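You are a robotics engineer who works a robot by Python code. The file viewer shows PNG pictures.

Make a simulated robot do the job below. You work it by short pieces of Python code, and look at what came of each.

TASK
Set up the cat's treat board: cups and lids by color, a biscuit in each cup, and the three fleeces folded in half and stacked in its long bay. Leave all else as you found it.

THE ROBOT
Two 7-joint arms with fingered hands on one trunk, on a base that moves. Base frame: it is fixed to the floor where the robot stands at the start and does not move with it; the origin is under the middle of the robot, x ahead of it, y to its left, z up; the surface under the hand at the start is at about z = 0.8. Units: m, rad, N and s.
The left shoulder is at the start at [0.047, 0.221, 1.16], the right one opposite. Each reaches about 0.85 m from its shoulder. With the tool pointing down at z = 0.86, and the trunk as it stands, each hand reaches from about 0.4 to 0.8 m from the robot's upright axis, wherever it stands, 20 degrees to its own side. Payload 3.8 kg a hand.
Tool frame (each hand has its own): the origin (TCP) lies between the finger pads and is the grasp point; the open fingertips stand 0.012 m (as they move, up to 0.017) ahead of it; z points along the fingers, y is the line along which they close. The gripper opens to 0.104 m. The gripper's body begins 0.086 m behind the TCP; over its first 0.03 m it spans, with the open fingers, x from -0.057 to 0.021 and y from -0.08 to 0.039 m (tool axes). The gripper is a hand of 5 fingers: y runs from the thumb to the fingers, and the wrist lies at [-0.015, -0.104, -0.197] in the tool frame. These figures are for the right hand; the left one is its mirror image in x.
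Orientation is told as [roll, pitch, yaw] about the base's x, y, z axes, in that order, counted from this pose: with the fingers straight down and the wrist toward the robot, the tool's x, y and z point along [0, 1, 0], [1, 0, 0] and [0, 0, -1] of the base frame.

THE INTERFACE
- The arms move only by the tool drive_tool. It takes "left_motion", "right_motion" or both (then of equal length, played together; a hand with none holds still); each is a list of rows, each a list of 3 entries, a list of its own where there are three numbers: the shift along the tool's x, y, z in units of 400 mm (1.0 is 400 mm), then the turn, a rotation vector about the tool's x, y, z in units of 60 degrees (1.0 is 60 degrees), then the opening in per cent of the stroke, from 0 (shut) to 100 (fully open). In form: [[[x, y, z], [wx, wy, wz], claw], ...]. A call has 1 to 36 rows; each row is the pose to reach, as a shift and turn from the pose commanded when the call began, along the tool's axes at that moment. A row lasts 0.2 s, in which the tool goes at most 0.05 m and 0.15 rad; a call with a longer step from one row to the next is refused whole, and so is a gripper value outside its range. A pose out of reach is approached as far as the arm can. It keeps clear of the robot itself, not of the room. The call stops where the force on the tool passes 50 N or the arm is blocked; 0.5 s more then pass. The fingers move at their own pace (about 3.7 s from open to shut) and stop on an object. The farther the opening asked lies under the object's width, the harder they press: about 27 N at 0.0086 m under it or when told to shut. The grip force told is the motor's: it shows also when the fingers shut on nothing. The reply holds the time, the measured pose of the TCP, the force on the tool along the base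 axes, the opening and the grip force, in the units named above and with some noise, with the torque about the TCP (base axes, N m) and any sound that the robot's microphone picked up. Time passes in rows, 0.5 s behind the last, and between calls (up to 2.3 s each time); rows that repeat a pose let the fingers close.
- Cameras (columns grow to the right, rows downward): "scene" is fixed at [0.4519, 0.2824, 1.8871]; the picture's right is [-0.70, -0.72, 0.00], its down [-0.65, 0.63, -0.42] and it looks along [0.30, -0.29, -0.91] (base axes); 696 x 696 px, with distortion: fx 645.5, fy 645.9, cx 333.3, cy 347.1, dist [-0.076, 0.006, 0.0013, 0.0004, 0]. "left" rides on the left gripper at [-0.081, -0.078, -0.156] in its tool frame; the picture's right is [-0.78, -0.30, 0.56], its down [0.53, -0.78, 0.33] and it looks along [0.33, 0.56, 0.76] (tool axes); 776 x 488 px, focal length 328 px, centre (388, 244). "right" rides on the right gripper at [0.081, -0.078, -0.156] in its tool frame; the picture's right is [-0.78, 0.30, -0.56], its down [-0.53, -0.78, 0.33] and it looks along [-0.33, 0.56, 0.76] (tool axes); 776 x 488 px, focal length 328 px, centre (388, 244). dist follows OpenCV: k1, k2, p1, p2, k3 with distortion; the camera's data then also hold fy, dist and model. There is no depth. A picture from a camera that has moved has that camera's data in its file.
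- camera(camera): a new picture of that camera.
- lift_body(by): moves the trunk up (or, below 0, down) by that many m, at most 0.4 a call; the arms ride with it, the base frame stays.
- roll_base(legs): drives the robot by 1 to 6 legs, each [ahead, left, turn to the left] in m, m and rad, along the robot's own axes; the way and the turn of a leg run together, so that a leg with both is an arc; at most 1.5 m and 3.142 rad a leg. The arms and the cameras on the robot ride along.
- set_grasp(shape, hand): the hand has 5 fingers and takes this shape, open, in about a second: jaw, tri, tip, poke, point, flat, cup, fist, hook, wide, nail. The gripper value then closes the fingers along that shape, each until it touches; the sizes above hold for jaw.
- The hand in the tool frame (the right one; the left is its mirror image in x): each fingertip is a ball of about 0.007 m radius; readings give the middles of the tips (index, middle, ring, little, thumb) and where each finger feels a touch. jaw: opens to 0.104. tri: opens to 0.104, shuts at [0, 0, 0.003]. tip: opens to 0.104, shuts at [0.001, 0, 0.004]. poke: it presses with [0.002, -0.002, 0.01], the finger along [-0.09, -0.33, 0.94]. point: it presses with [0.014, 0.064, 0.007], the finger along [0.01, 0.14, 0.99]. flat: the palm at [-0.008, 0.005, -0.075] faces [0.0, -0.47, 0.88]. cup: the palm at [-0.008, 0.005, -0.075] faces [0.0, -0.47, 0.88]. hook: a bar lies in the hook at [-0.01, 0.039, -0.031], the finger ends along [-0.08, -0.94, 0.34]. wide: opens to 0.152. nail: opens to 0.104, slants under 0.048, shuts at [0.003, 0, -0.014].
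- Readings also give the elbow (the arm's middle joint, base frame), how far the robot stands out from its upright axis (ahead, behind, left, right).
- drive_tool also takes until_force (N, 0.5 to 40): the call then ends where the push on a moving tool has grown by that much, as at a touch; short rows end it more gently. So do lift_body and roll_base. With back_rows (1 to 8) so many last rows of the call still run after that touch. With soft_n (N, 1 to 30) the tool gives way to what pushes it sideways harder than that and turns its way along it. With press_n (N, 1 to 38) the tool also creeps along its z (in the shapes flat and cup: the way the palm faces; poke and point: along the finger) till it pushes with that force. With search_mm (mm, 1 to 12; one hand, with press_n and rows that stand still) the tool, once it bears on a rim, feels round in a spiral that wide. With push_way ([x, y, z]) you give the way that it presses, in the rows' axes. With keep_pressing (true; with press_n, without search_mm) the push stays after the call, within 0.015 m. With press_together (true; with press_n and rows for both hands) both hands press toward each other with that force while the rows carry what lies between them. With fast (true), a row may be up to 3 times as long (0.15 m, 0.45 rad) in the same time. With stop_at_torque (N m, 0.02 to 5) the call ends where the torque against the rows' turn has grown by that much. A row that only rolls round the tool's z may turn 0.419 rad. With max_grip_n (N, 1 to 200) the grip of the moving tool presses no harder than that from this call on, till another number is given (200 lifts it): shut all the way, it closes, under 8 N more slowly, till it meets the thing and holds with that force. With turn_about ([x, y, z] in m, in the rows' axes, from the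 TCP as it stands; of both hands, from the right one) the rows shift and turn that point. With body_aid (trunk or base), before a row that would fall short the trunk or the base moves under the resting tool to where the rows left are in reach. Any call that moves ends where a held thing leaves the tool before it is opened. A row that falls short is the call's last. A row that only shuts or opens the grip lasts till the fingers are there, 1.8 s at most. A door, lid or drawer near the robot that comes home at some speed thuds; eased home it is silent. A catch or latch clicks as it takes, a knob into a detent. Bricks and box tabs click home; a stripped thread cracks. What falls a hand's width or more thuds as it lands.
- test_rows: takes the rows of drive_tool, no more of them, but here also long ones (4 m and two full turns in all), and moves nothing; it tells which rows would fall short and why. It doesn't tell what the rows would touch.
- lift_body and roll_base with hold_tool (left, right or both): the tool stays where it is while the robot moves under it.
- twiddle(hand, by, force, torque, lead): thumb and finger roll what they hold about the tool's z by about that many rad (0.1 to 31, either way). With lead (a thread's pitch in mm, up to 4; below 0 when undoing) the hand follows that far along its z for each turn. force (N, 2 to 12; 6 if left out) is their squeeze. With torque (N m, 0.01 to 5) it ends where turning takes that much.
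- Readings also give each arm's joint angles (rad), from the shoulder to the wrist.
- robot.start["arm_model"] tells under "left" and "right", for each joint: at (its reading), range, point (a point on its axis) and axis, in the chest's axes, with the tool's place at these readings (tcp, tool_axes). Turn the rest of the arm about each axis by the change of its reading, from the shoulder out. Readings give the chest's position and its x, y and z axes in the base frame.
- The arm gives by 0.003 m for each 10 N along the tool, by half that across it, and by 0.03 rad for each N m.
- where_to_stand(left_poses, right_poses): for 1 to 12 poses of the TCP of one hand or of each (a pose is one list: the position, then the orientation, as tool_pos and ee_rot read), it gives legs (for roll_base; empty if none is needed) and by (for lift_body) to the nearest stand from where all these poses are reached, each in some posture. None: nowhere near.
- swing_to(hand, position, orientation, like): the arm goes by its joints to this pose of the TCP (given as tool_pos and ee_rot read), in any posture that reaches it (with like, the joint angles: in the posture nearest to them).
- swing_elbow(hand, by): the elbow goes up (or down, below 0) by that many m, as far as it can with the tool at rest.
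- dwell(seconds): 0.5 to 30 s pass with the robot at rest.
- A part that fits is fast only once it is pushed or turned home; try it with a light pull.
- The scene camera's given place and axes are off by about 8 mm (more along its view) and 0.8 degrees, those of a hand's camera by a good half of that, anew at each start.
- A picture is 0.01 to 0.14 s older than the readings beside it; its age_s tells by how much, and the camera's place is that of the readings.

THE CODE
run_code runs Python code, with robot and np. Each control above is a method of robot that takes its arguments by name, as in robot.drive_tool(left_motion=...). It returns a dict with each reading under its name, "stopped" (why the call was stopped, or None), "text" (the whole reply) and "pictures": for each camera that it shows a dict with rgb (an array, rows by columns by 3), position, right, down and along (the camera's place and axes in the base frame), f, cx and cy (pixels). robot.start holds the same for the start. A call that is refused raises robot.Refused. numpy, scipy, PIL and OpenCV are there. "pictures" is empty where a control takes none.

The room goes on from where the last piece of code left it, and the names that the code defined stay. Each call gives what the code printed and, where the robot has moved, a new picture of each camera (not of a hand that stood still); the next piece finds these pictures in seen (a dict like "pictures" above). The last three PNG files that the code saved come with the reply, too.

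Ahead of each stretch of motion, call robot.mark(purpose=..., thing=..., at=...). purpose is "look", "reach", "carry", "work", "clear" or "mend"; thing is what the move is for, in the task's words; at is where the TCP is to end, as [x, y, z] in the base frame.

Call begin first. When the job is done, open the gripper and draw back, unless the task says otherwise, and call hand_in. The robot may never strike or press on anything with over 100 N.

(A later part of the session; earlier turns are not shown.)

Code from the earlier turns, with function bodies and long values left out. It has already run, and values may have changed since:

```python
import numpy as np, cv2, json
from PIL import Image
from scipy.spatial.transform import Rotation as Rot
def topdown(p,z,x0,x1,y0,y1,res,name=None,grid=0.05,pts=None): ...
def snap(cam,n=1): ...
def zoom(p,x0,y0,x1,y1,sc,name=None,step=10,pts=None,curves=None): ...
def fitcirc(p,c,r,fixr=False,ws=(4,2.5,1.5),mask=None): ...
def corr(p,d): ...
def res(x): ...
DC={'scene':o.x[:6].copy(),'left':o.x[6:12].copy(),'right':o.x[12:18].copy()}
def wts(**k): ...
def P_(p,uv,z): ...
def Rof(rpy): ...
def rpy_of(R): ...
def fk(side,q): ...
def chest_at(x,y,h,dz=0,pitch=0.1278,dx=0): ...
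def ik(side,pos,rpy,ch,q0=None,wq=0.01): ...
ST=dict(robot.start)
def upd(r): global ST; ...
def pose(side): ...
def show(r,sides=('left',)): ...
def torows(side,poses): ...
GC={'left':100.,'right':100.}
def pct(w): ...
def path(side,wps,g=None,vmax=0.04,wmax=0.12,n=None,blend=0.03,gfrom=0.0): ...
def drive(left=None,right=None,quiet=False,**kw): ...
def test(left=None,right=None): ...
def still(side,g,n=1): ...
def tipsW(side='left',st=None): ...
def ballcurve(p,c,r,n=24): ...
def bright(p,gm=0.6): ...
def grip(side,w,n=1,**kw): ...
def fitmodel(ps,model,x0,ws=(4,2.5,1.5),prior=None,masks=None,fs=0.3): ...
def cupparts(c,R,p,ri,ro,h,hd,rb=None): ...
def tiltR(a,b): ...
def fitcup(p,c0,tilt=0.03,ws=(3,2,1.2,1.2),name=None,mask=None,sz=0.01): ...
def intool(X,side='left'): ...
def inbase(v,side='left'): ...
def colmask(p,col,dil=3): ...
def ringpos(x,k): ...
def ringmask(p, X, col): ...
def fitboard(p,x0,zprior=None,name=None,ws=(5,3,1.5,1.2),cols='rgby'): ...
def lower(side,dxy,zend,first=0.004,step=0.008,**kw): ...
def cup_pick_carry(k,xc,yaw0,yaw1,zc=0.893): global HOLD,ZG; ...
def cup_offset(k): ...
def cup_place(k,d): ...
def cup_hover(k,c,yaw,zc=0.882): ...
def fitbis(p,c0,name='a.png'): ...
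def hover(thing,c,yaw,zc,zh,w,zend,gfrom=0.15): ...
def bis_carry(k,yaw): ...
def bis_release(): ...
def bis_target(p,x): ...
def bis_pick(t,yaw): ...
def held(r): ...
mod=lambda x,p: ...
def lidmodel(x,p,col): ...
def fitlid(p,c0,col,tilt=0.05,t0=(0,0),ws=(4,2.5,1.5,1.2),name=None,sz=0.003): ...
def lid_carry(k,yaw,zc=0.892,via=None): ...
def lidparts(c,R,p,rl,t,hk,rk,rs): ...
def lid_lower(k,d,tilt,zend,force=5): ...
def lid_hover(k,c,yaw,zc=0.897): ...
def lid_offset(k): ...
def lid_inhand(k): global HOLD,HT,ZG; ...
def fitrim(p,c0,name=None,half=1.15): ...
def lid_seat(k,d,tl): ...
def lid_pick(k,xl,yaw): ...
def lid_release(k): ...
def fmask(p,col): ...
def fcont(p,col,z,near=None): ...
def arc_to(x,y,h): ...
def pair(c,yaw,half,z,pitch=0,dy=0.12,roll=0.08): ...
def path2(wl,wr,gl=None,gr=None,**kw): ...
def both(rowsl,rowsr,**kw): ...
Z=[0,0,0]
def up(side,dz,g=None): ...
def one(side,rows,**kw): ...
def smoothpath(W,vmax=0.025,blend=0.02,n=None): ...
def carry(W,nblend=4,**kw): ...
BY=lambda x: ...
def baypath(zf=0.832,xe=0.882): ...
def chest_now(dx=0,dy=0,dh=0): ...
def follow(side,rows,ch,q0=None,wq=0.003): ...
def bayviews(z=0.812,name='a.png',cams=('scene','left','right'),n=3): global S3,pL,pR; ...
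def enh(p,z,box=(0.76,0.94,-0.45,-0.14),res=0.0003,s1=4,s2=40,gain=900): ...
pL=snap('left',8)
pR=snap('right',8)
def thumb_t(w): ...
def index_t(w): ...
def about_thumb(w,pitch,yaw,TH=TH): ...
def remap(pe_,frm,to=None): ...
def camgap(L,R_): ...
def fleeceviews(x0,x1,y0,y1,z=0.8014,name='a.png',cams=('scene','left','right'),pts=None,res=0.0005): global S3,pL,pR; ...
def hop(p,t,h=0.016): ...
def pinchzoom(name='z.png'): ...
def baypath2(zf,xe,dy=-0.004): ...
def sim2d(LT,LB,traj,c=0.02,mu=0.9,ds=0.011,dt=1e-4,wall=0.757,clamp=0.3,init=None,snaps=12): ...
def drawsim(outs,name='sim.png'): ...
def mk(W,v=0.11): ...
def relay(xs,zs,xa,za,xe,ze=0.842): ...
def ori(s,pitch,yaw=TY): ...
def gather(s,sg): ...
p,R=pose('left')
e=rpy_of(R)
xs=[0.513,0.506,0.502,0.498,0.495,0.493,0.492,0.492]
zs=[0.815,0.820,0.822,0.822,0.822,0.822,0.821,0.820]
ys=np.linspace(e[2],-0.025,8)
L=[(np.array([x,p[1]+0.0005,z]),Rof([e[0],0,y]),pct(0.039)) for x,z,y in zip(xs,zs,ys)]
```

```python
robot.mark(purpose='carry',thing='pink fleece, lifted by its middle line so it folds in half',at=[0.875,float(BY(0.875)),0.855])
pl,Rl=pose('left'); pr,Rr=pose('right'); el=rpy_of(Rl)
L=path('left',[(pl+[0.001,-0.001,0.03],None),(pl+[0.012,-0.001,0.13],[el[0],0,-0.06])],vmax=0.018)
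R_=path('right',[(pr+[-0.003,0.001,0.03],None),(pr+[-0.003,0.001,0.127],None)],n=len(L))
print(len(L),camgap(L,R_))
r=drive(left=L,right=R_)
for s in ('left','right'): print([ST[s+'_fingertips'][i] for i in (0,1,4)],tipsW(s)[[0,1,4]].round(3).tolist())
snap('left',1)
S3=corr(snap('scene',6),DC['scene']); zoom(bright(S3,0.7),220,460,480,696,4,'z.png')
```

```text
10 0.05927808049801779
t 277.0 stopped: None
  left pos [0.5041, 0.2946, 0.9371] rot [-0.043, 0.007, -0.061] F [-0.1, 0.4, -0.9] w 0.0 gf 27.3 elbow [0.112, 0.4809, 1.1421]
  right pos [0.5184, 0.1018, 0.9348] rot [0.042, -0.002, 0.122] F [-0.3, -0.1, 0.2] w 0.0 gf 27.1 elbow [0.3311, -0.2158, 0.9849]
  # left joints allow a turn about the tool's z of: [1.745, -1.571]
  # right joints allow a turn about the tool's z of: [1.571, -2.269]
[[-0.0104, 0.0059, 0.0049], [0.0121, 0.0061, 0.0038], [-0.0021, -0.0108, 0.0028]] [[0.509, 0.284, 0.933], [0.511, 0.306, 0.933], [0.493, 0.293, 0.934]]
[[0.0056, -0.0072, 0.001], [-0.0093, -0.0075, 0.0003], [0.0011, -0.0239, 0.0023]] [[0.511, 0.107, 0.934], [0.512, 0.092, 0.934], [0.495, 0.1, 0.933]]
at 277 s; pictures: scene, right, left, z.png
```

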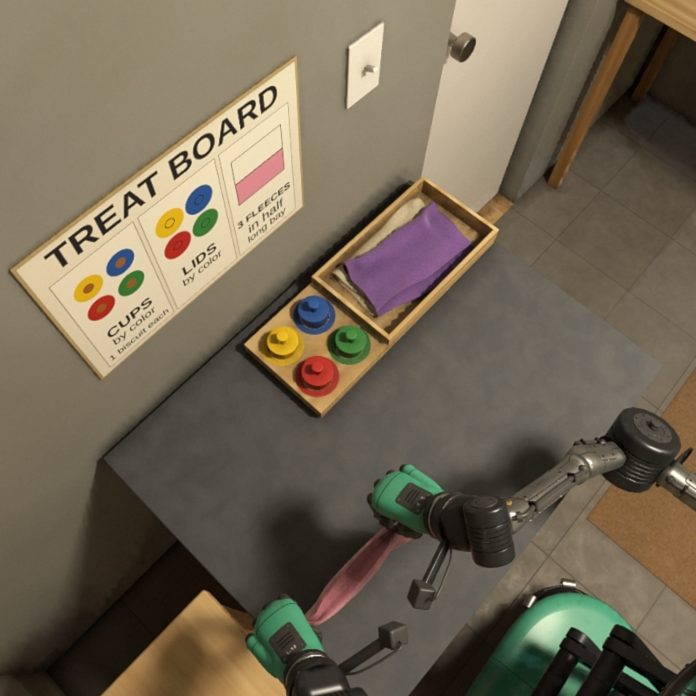

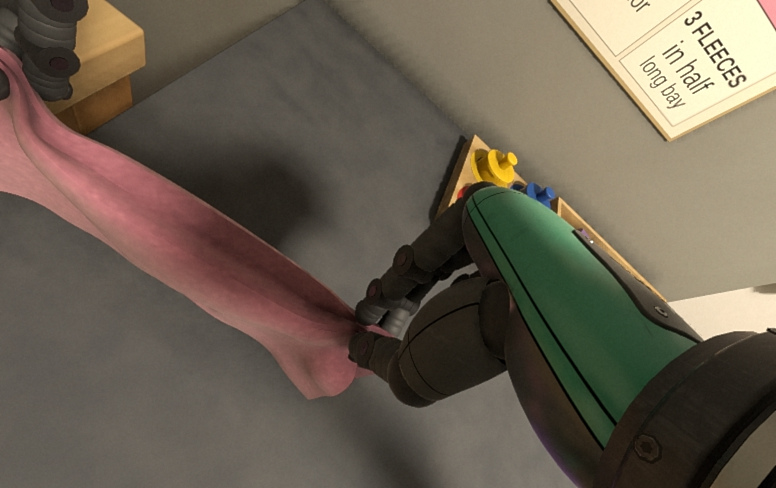

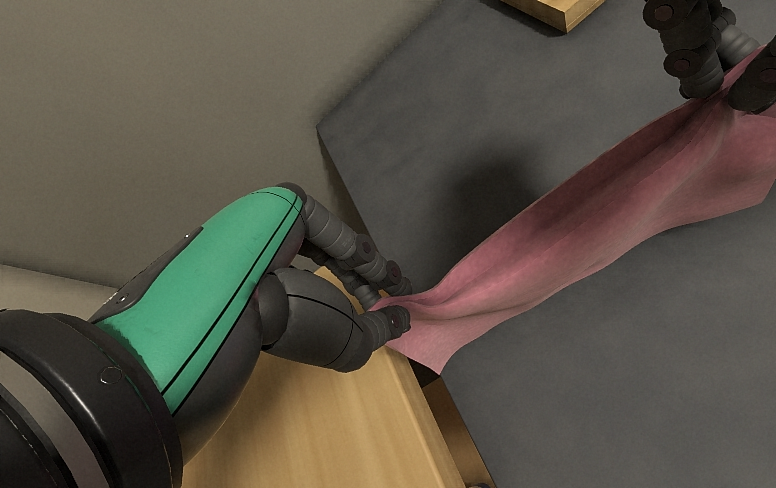

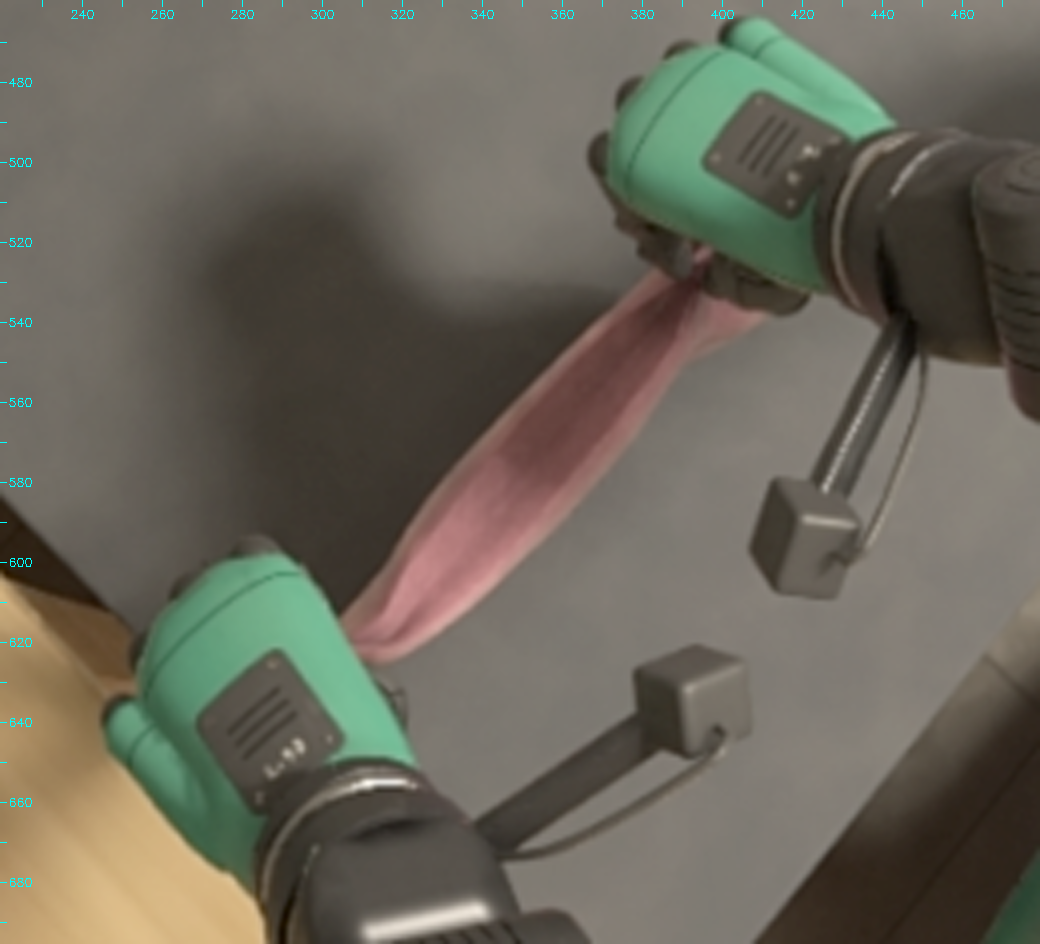

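```python
r=upd(robot.roll_base(legs=[arc_to(0.080,-0.340,-0.09)])); show(r,('left','right')); print(r['robot x, y, heading'])
def pinch_t(s):
    f=np.array(ST[s+'_fingertips']); return (f[4]+(f[0]+f[1])/2)/2
def carry2(W,hh=None,dy=0.11,nblend=6,**kw):
    """W rows: x,y,z,yaw,pitch of the middle between the two pinch points"""
    PT={s:pinch_t(s) for s in ('left','right')}; Pw={s:pose(s)[0]+pose(s)[1]@PT[s] for s in PT}; e=Pw['left']-Pw['right']
    hh=hh or np.linalg.norm(e)/2; pit=np.mean([np.arcsin(-pose(s)[1][0,2]) for s in PT])
    w0=np.r_[(Pw['left']+Pw['right'])/2,np.arctan2(-e[0],e[1]),pit]; Q=smoothpath(np.r_[[w0],np.array(W,float)],**kw); out={}
    def hp(w,s):
        p,e_=pair(w[:2],w[3],hh,w[2],w[4],dy,0.04)[s]; return p,Rof(e_)
    for s in PT:
        pn,Rn=hp(w0,s); dp=Pw[s]-pn; dr=Rot.from_matrix(pose(s)[1]@Rn.T).as_rotvec(); out[s]=[]
        for i,w in enumerate(Q):
            k=max(0,1-(i+1)/nblend); p,R=hp(w,s); R=Rot.from_rotvec(k*dr).as_matrix()@R; out[s].append((p+k*dp-R@PT[s],R,GC[s]))
    print('start',w0.round(3),'half',round(hh,4))
    return out['left'],out['right']
BY3=lambda x:-0.2925+(x-0.842)*0.035
Wp=[[0.722,BY3(0.722),0.926,0.0,-0.05],[0.755,BY3(0.755),0.919,0.03,-0.1],[0.788,BY3(0.788),0.912,0.03,-0.17],[0.815,BY3(0.815),0.895,0.03,-0.23],[0.836,BY3(0.836),0.877,0.03,-0.28],[0.856,BY3(0.856),0.861,0.03,-0.33],[0.874,BY3(0.874),0.853,0.03,-0.36]]
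L,R_=carry2(Wp,vmax=0.017)
print(len(L),camgap(L,R_)); print(test(left=L,right=R_))
for a,b in zip(L,R_): print(a[0].round(3),b[0].round(3))
```

```text
t 280.3 stopped: None
  left pos [0.6963, -0.1735, 0.9389] rot [-0.046, 0.005, -0.272] F [0.2, -0.1, -1.2] w 0.0 gf 27.0 elbow [0.3621, 0.0812, 1.1461]
  right pos [0.6699, -0.3647, 0.9368] rot [0.04, -0.003, -0.089] F [-0.4, -0.2, 0.5] w 0.0 gf 27.0 elbow [0.419, -0.6461, 0.9819]
[0.0755, -0.3389, -0.094]
start [ 0.674 -0.269  0.935 -0.203  0.005] half 0.0968
16 0.06011885963397746
every row is in reach
left fingertips at the last pose, as now bent (base frame): [[0.88, -0.206, 0.853], [0.881, -0.185, 0.855], [0.849, -0.168, 0.915], [0.848, -0.156, 0.92], [0.865, -0.198, 0.849]]
right fingertips at the last pose, as now bent (base frame): [[0.885, -0.382, 0.854], [0.886, -0.398, 0.855], [0.869, -0.416, 0.917], [0.868, -0.428, 0.922], [0.87, -0.39, 0.847]]
[ 0.699 -0.176  0.938] [ 0.676 -0.367  0.936]
[ 0.705 -0.181  0.936] [ 0.691 -0.373  0.934]
[ 0.713 -0.188  0.933] [ 0.711 -0.381  0.932]
[ 0.722 -0.195  0.931] [ 0.73  -0.388  0.929]
[ 0.733 -0.198  0.927] [ 0.748 -0.39   0.927]
[ 0.748 -0.198  0.924] [ 0.765 -0.39   0.924]
[ 0.763 -0.197  0.921] [ 0.781 -0.389  0.921]
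[ 0.778 -0.197  0.918] [ 0.797 -0.389  0.918]
[ 0.793 -0.196  0.912] [ 0.811 -0.388  0.913]
[ 0.807 -0.196  0.904] [ 0.825 -0.388  0.905]
[ 0.819 -0.195  0.894] [ 0.838 -0.387  0.896]
[ 0.832 -0.195  0.884] [ 0.85  -0.387  0.886]
[ 0.844 -0.194  0.874] [ 0.862 -0.386  0.876]
[ 0.857 -0.194  0.865] [ 0.875 -0.386  0.867]
[ 0.868 -0.193  0.859] [ 0.887 -0.385  0.862]
[ 0.873 -0.193  0.857] [ 0.891 -0.385  0.86 ]
at 280 s; pictures: scene, right, left
```

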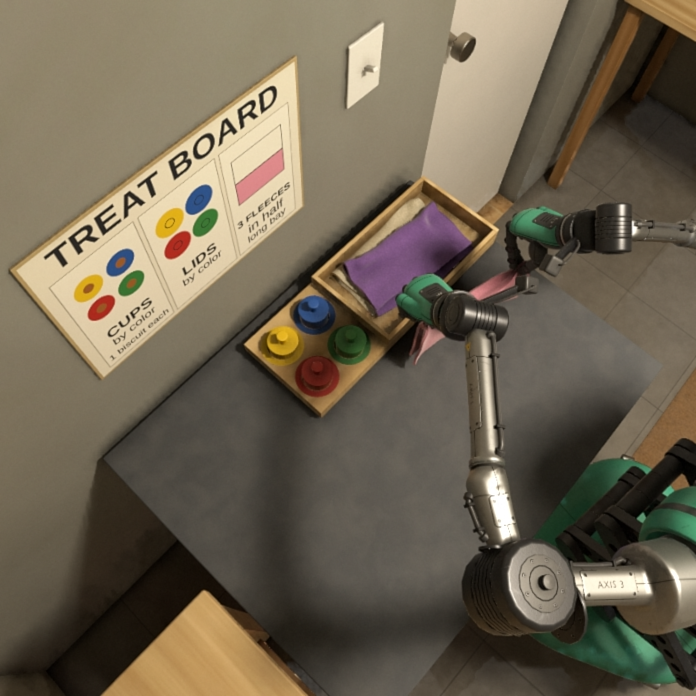

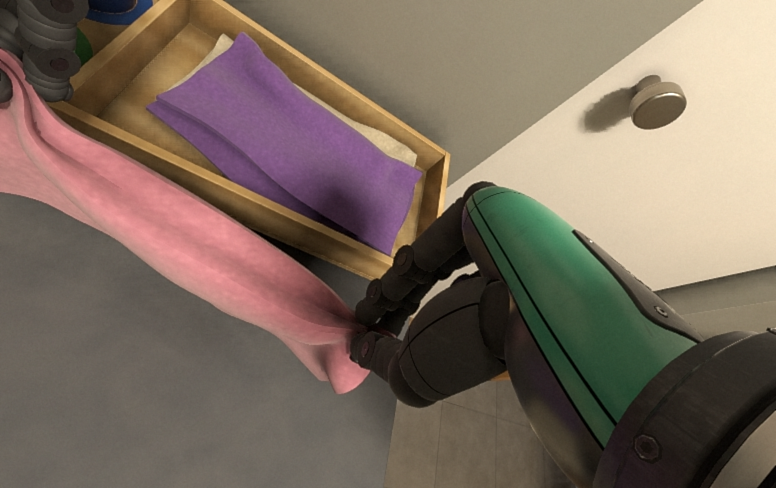

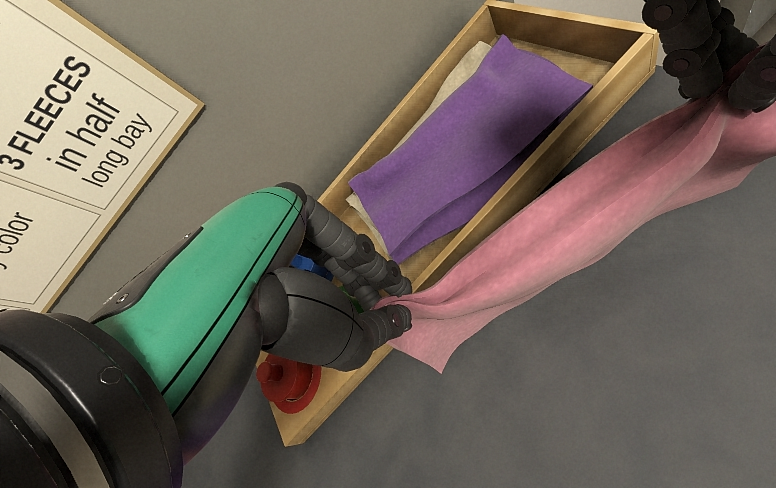

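```python
r=drive(left=L,right=R_)
snap('left',1)
bayviews(0.829,'a.png')
```

```text
t 285.5 stopped: None
  left pos [0.8716, -0.1947, 0.8574] rot [0.001, -0.358, -0.091] F [-0.7, -0.1, -0.4] w 0.0 gf 27.2 elbow [0.446, -0.0109, 1.105]
  right pos [0.8897, -0.3863, 0.861] rot [-0.002, -0.356, 0.15] F [-1.5, 0.8, 0.8] w 0.0 gf 27.0 elbow [0.43, -0.5672, 0.9879]
  # left joints allow a turn about the tool's z of: [0.175, -0.349]
  # right joints allow a turn about the tool's z of: [0.524, -0.349]
at 286 s; pictures: scene, right, left, a.png
```

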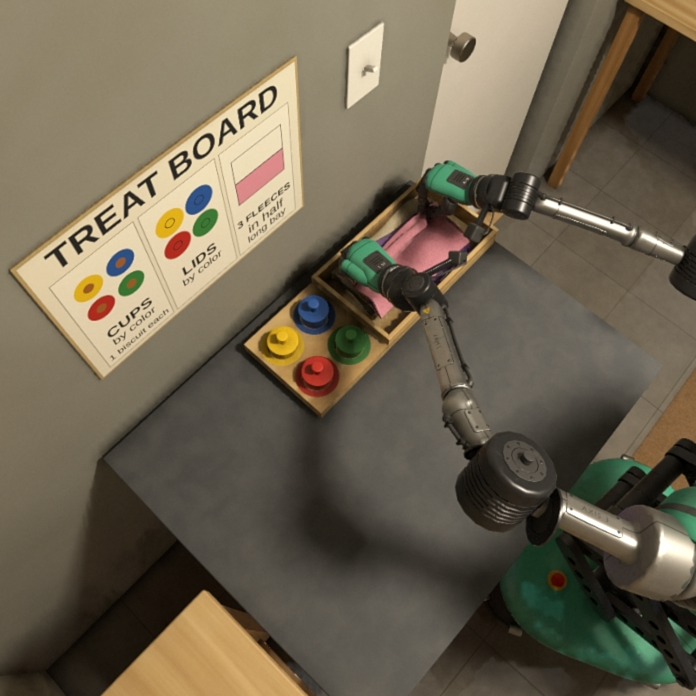

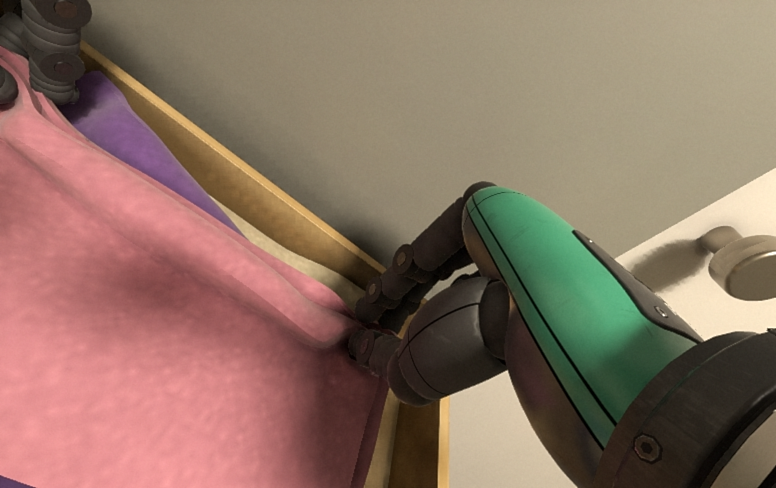

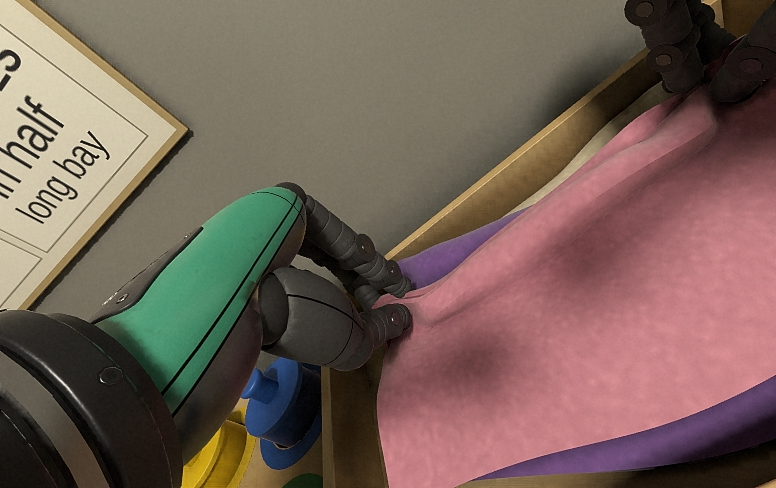

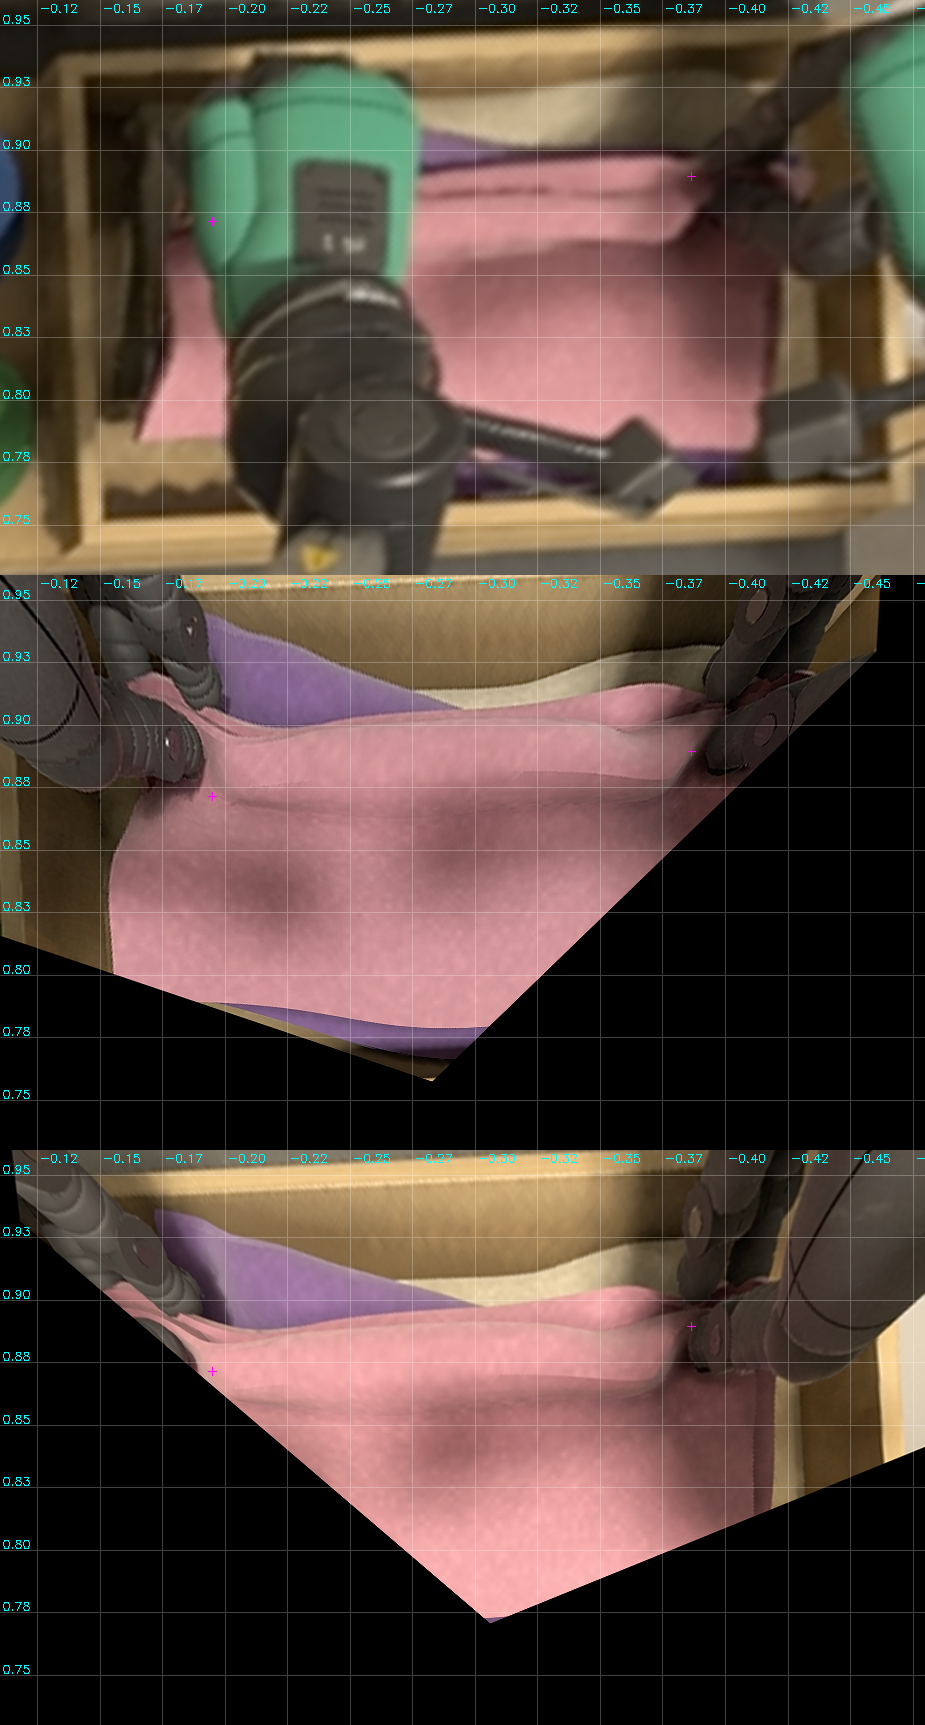

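```python
S3=corr(snap('scene',12),DC['scene'])
zoom(bright(S3,0.6),320,170,510,350,6,'z.png')
Image.fromarray(np.concatenate([bright(pL,0.7)['rgb'][0:],bright(pR,0.7)['rgb'][0:]],0)).resize((1397,1757),Image.LANCZOS).save('l.png')
```

```text
at 286 s; pictures: z.png, l.png
```

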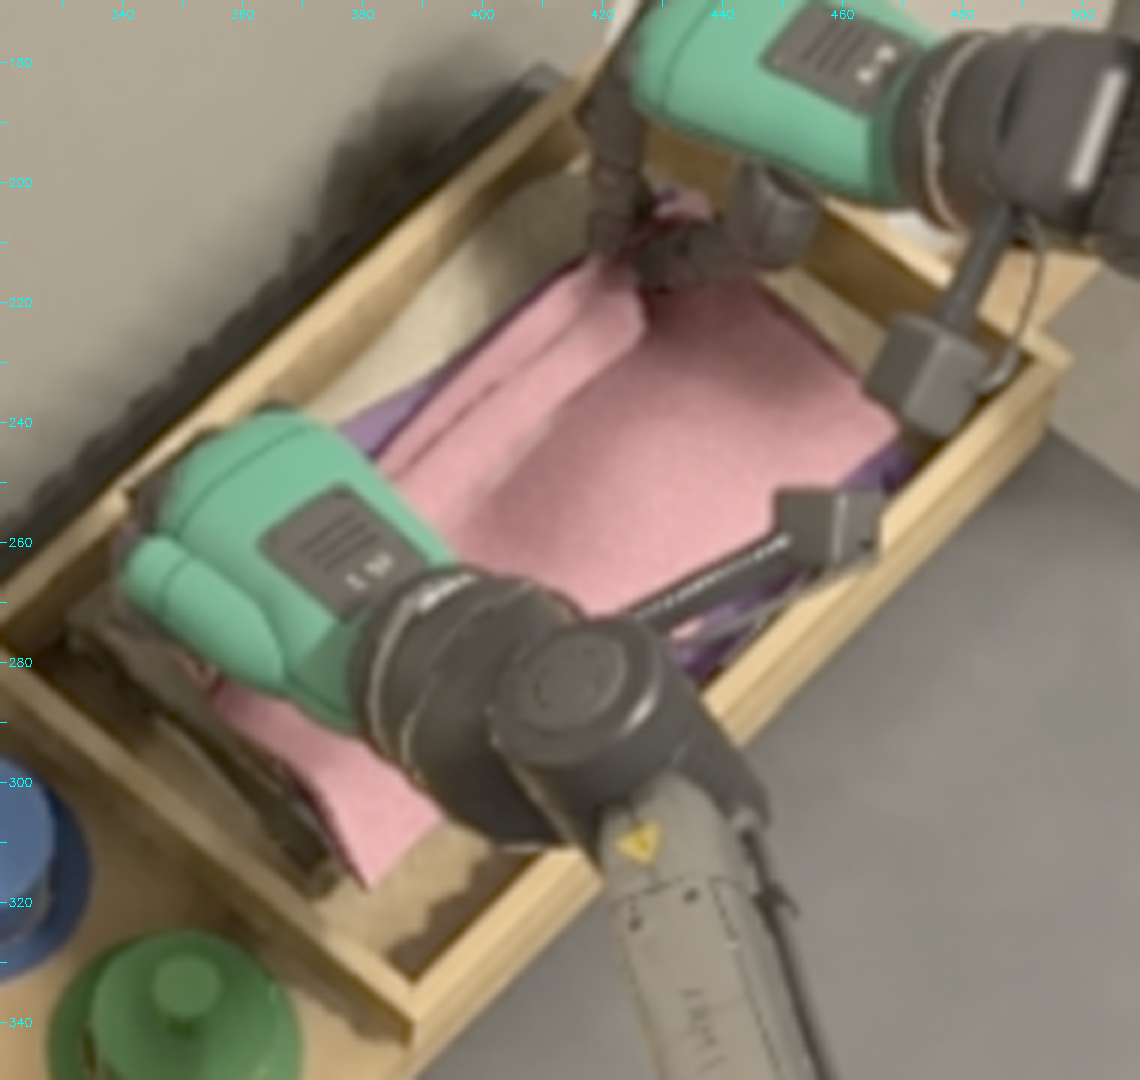

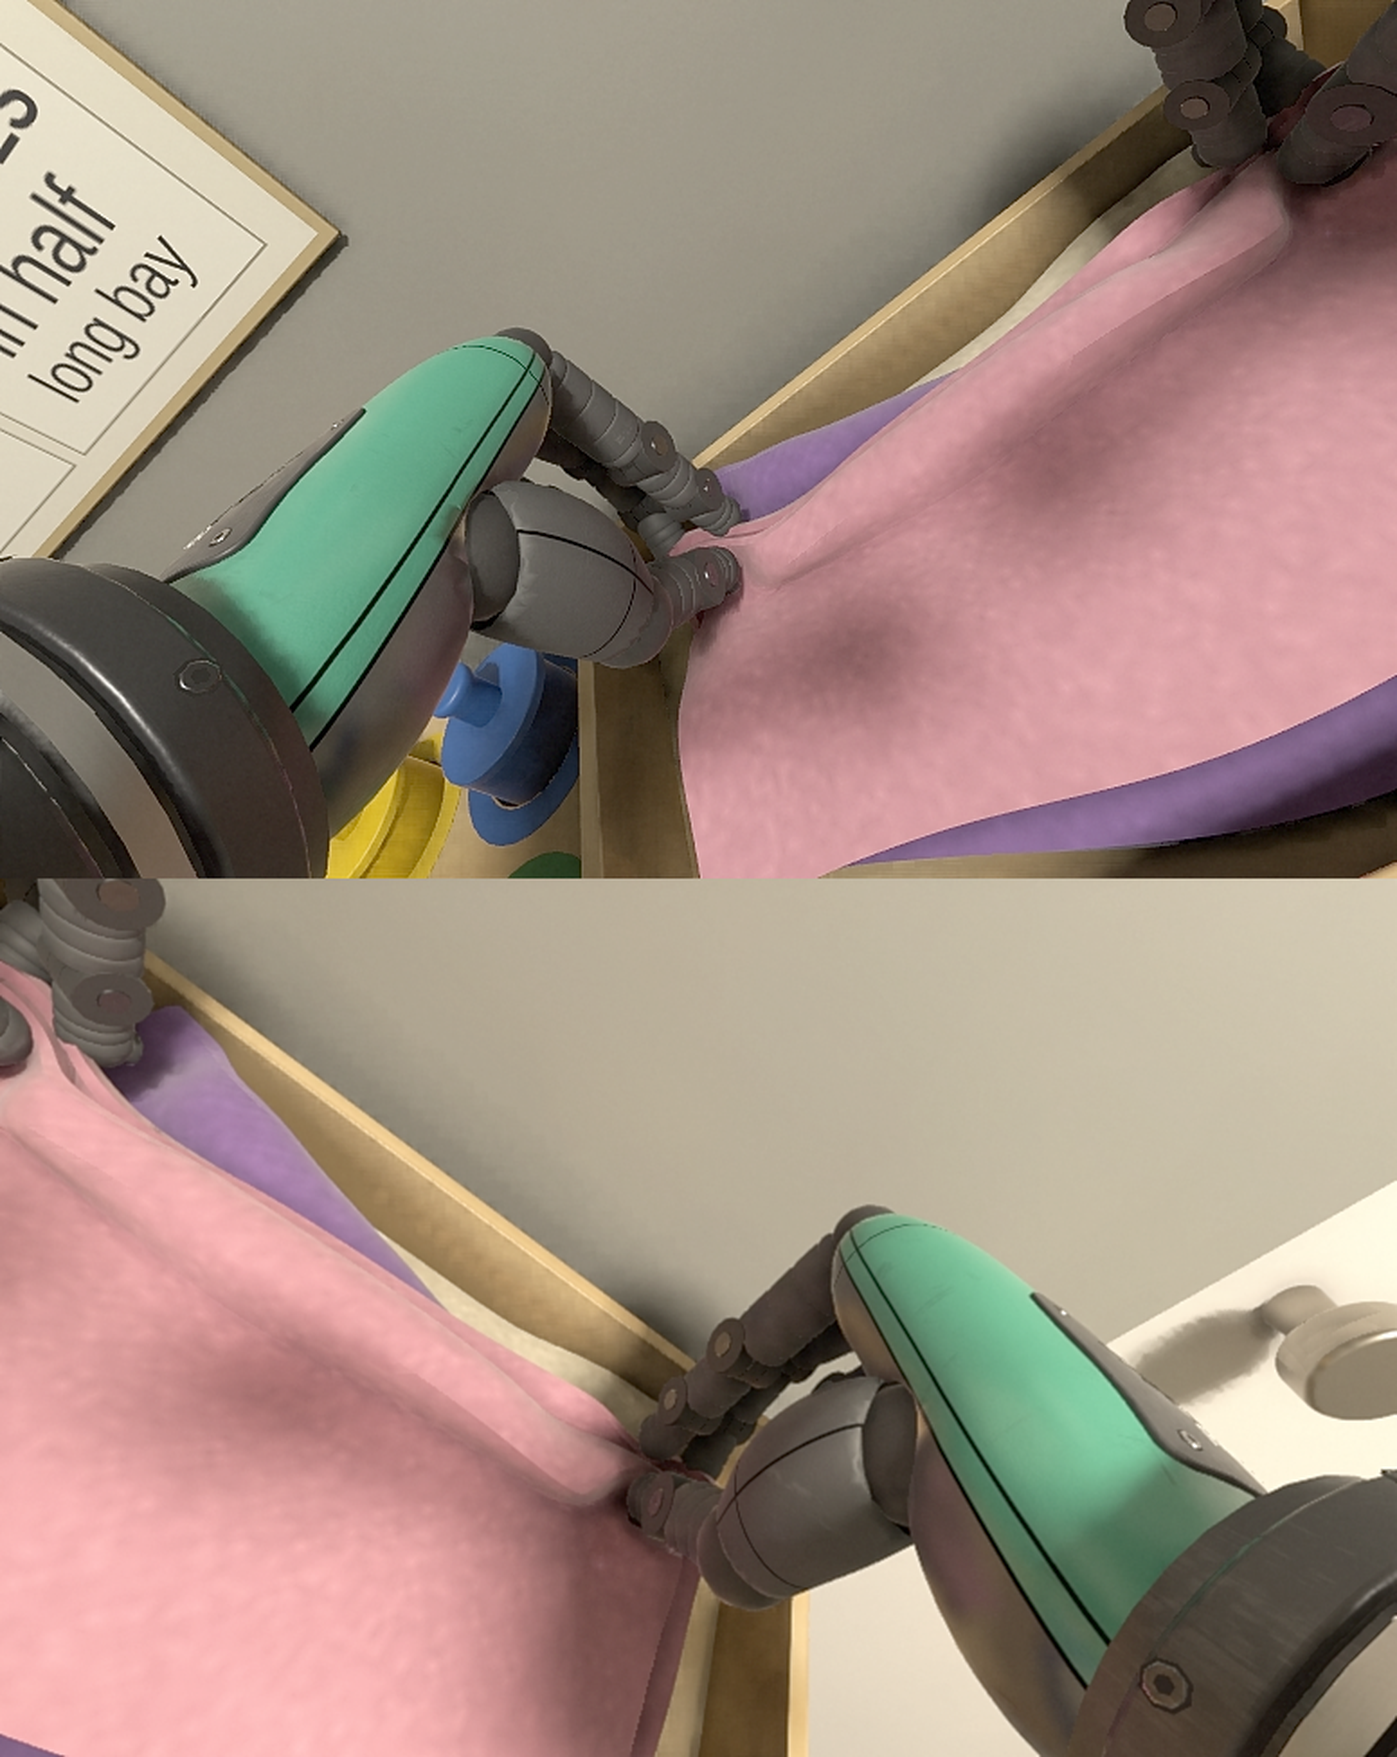

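```python
pl,Rl=pose('left'); pr,Rr=pose('right')
robot.mark(purpose='clear',thing='pink fleece',at=[0.835,-0.29,0.935])
dx=[0.0,0.002,0.005,0.008,0.010,0.012,0.012,0.009,0.0,-0.016,-0.032,-0.04]
dz=[0,0,0.001,0.002,0.003,0.005,0.011,0.023,0.04,0.06,0.074,0.078]
L=[(pl+[a,0,b],Rl,pct(0.036)) for a,b in zip(dx,dz)]; R_=[(pr+[min(a,0.002*0+a*0.2) if a>0 else a*1.2,0,b],Rr,pct(0.036)) for a,b in zip(dx,dz)]
t=test(left=L,right=R_); print(t)
if t.startswith('every'):
    r=drive(left=L,right=R_)
    snap('left',1); bayviews(0.829,'a.png')
```

```text
every row is in reach
left fingertips at the last pose, as now bent (base frame): [[0.841, -0.206, 0.931], [0.842, -0.185, 0.933], [0.809, -0.169, 0.993], [0.808, -0.156, 0.998], [0.825, -0.197, 0.928]]
right fingertips at the last pose, as now bent (base frame): [[0.839, -0.381, 0.933], [0.839, -0.398, 0.932], [0.821, -0.416, 0.995], [0.82, -0.428, 1.0], [0.823, -0.389, 0.926]]
t 290.1 stopped: None
  left pos [0.8346, -0.196, 0.9335] rot [0.002, -0.359, -0.089] F [0.0, 0.2, -1.0] w 0.0364 gf 0.0 elbow [0.418, 0.017, 1.1439]
  right pos [0.8441, -0.3864, 0.9353] rot [-0.002, -0.356, 0.15] F [-0.7, 0.5, 0.9] w 0.036 gf 0.1 elbow [0.426, -0.6249, 1.0011]
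  # left joints allow a turn about the tool's z of: [0.349, -0.698]
  # right joints allow a turn about the tool's z of: [1.047, -1.047]
at 290 s; pictures: scene, right, left, a.png
```

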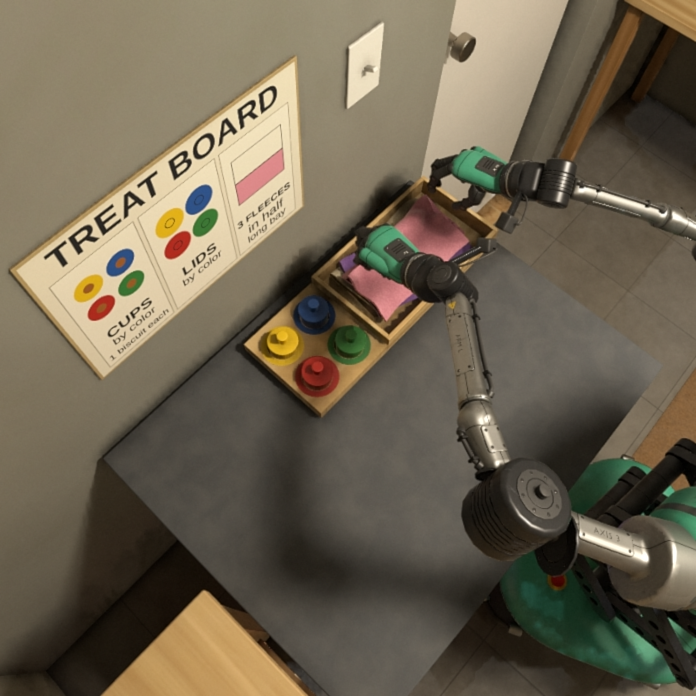

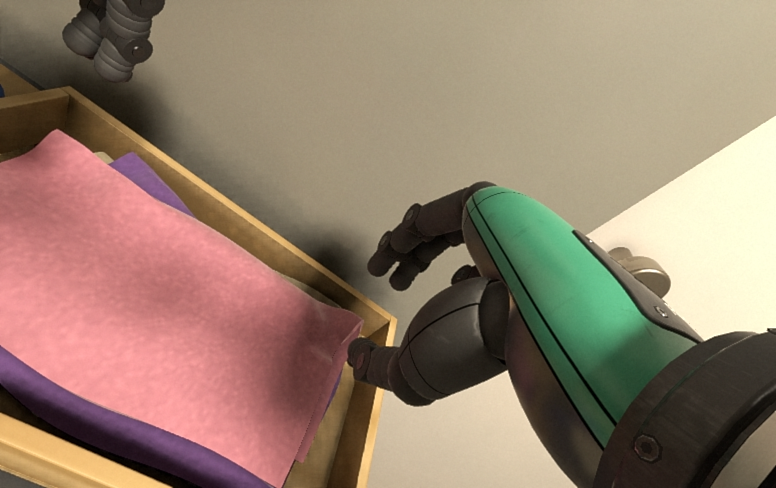

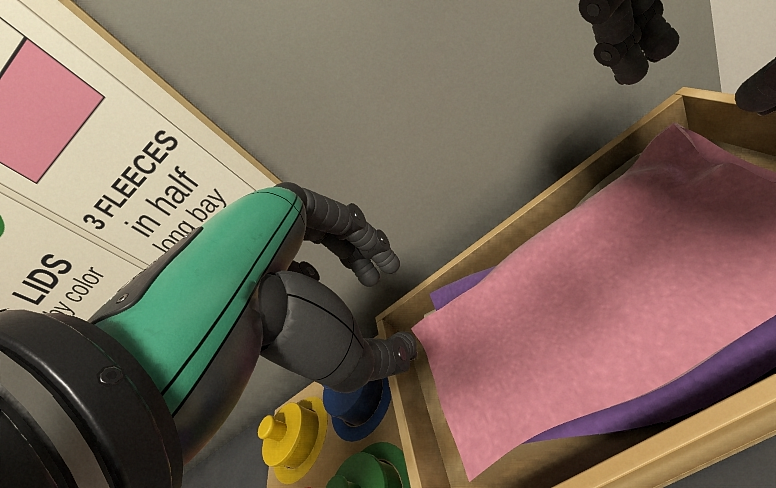

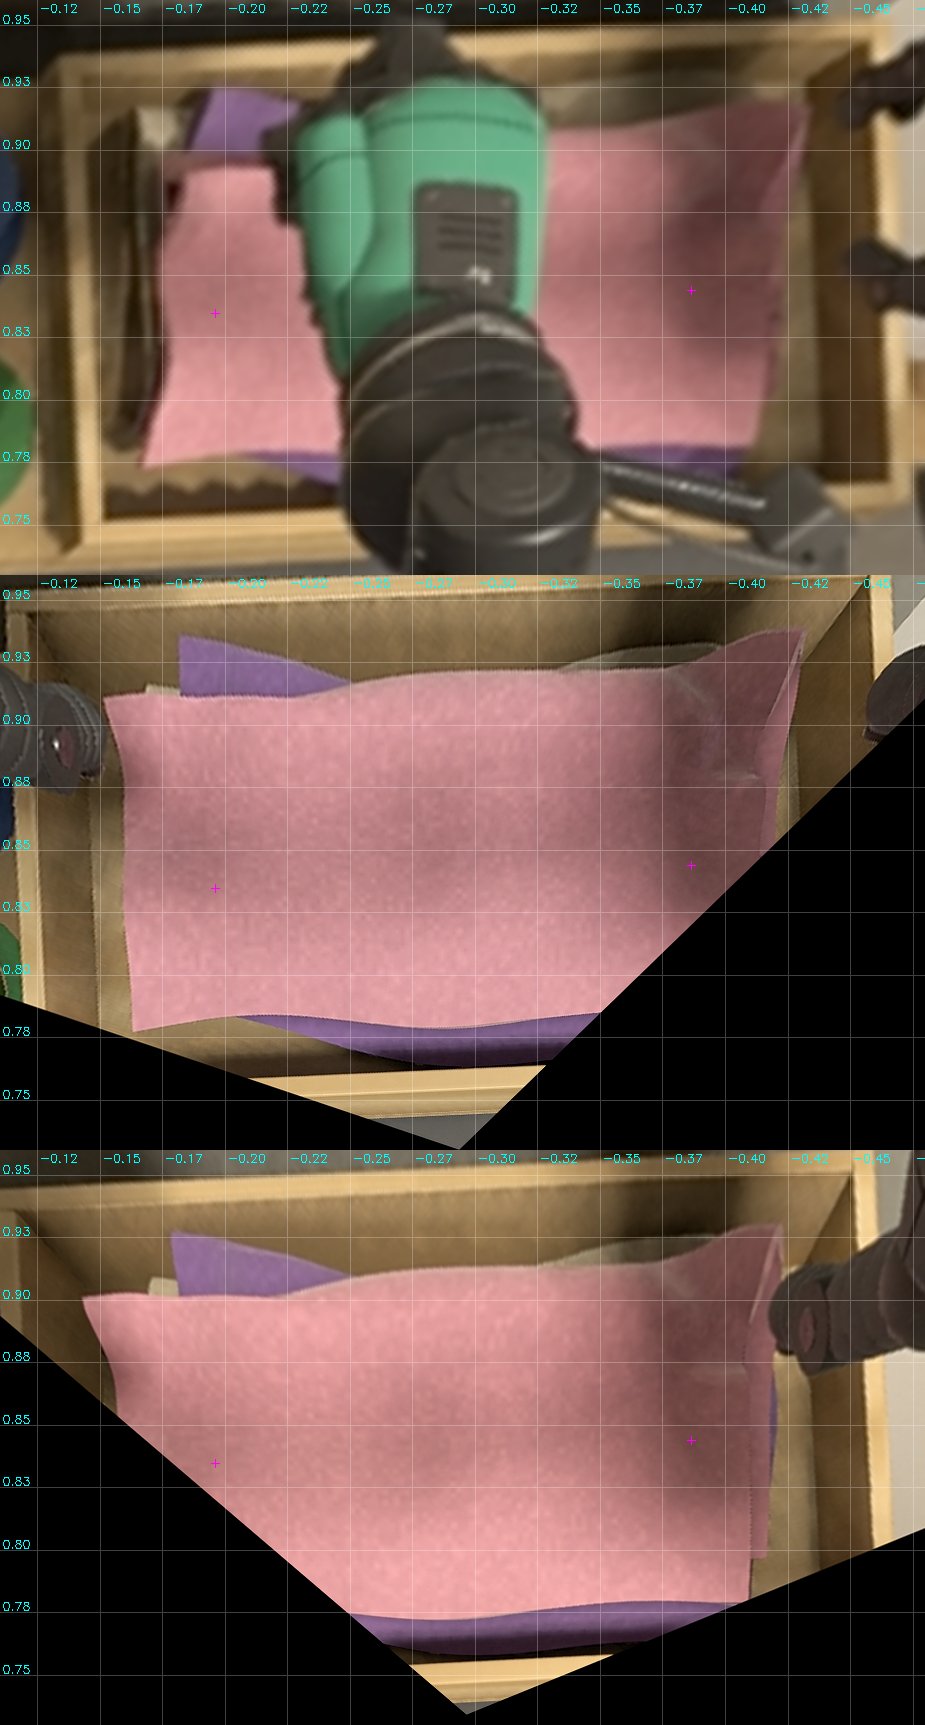

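```python
S3=corr(snap('scene',24),DC['scene'])
topdown(bright(S3,0.5),0.82,0.745,0.94,-0.22,-0.13,0.00017,name='b.png',grid=0.01)
zoom(bright(pR,0.55),230,290,400,488,6,'z.png')
zoom(bright(pL,0.55),370,250,600,488,5,'z2.png')
```

```text
at 290 s; pictures: b.png, z.png, z2.png
```

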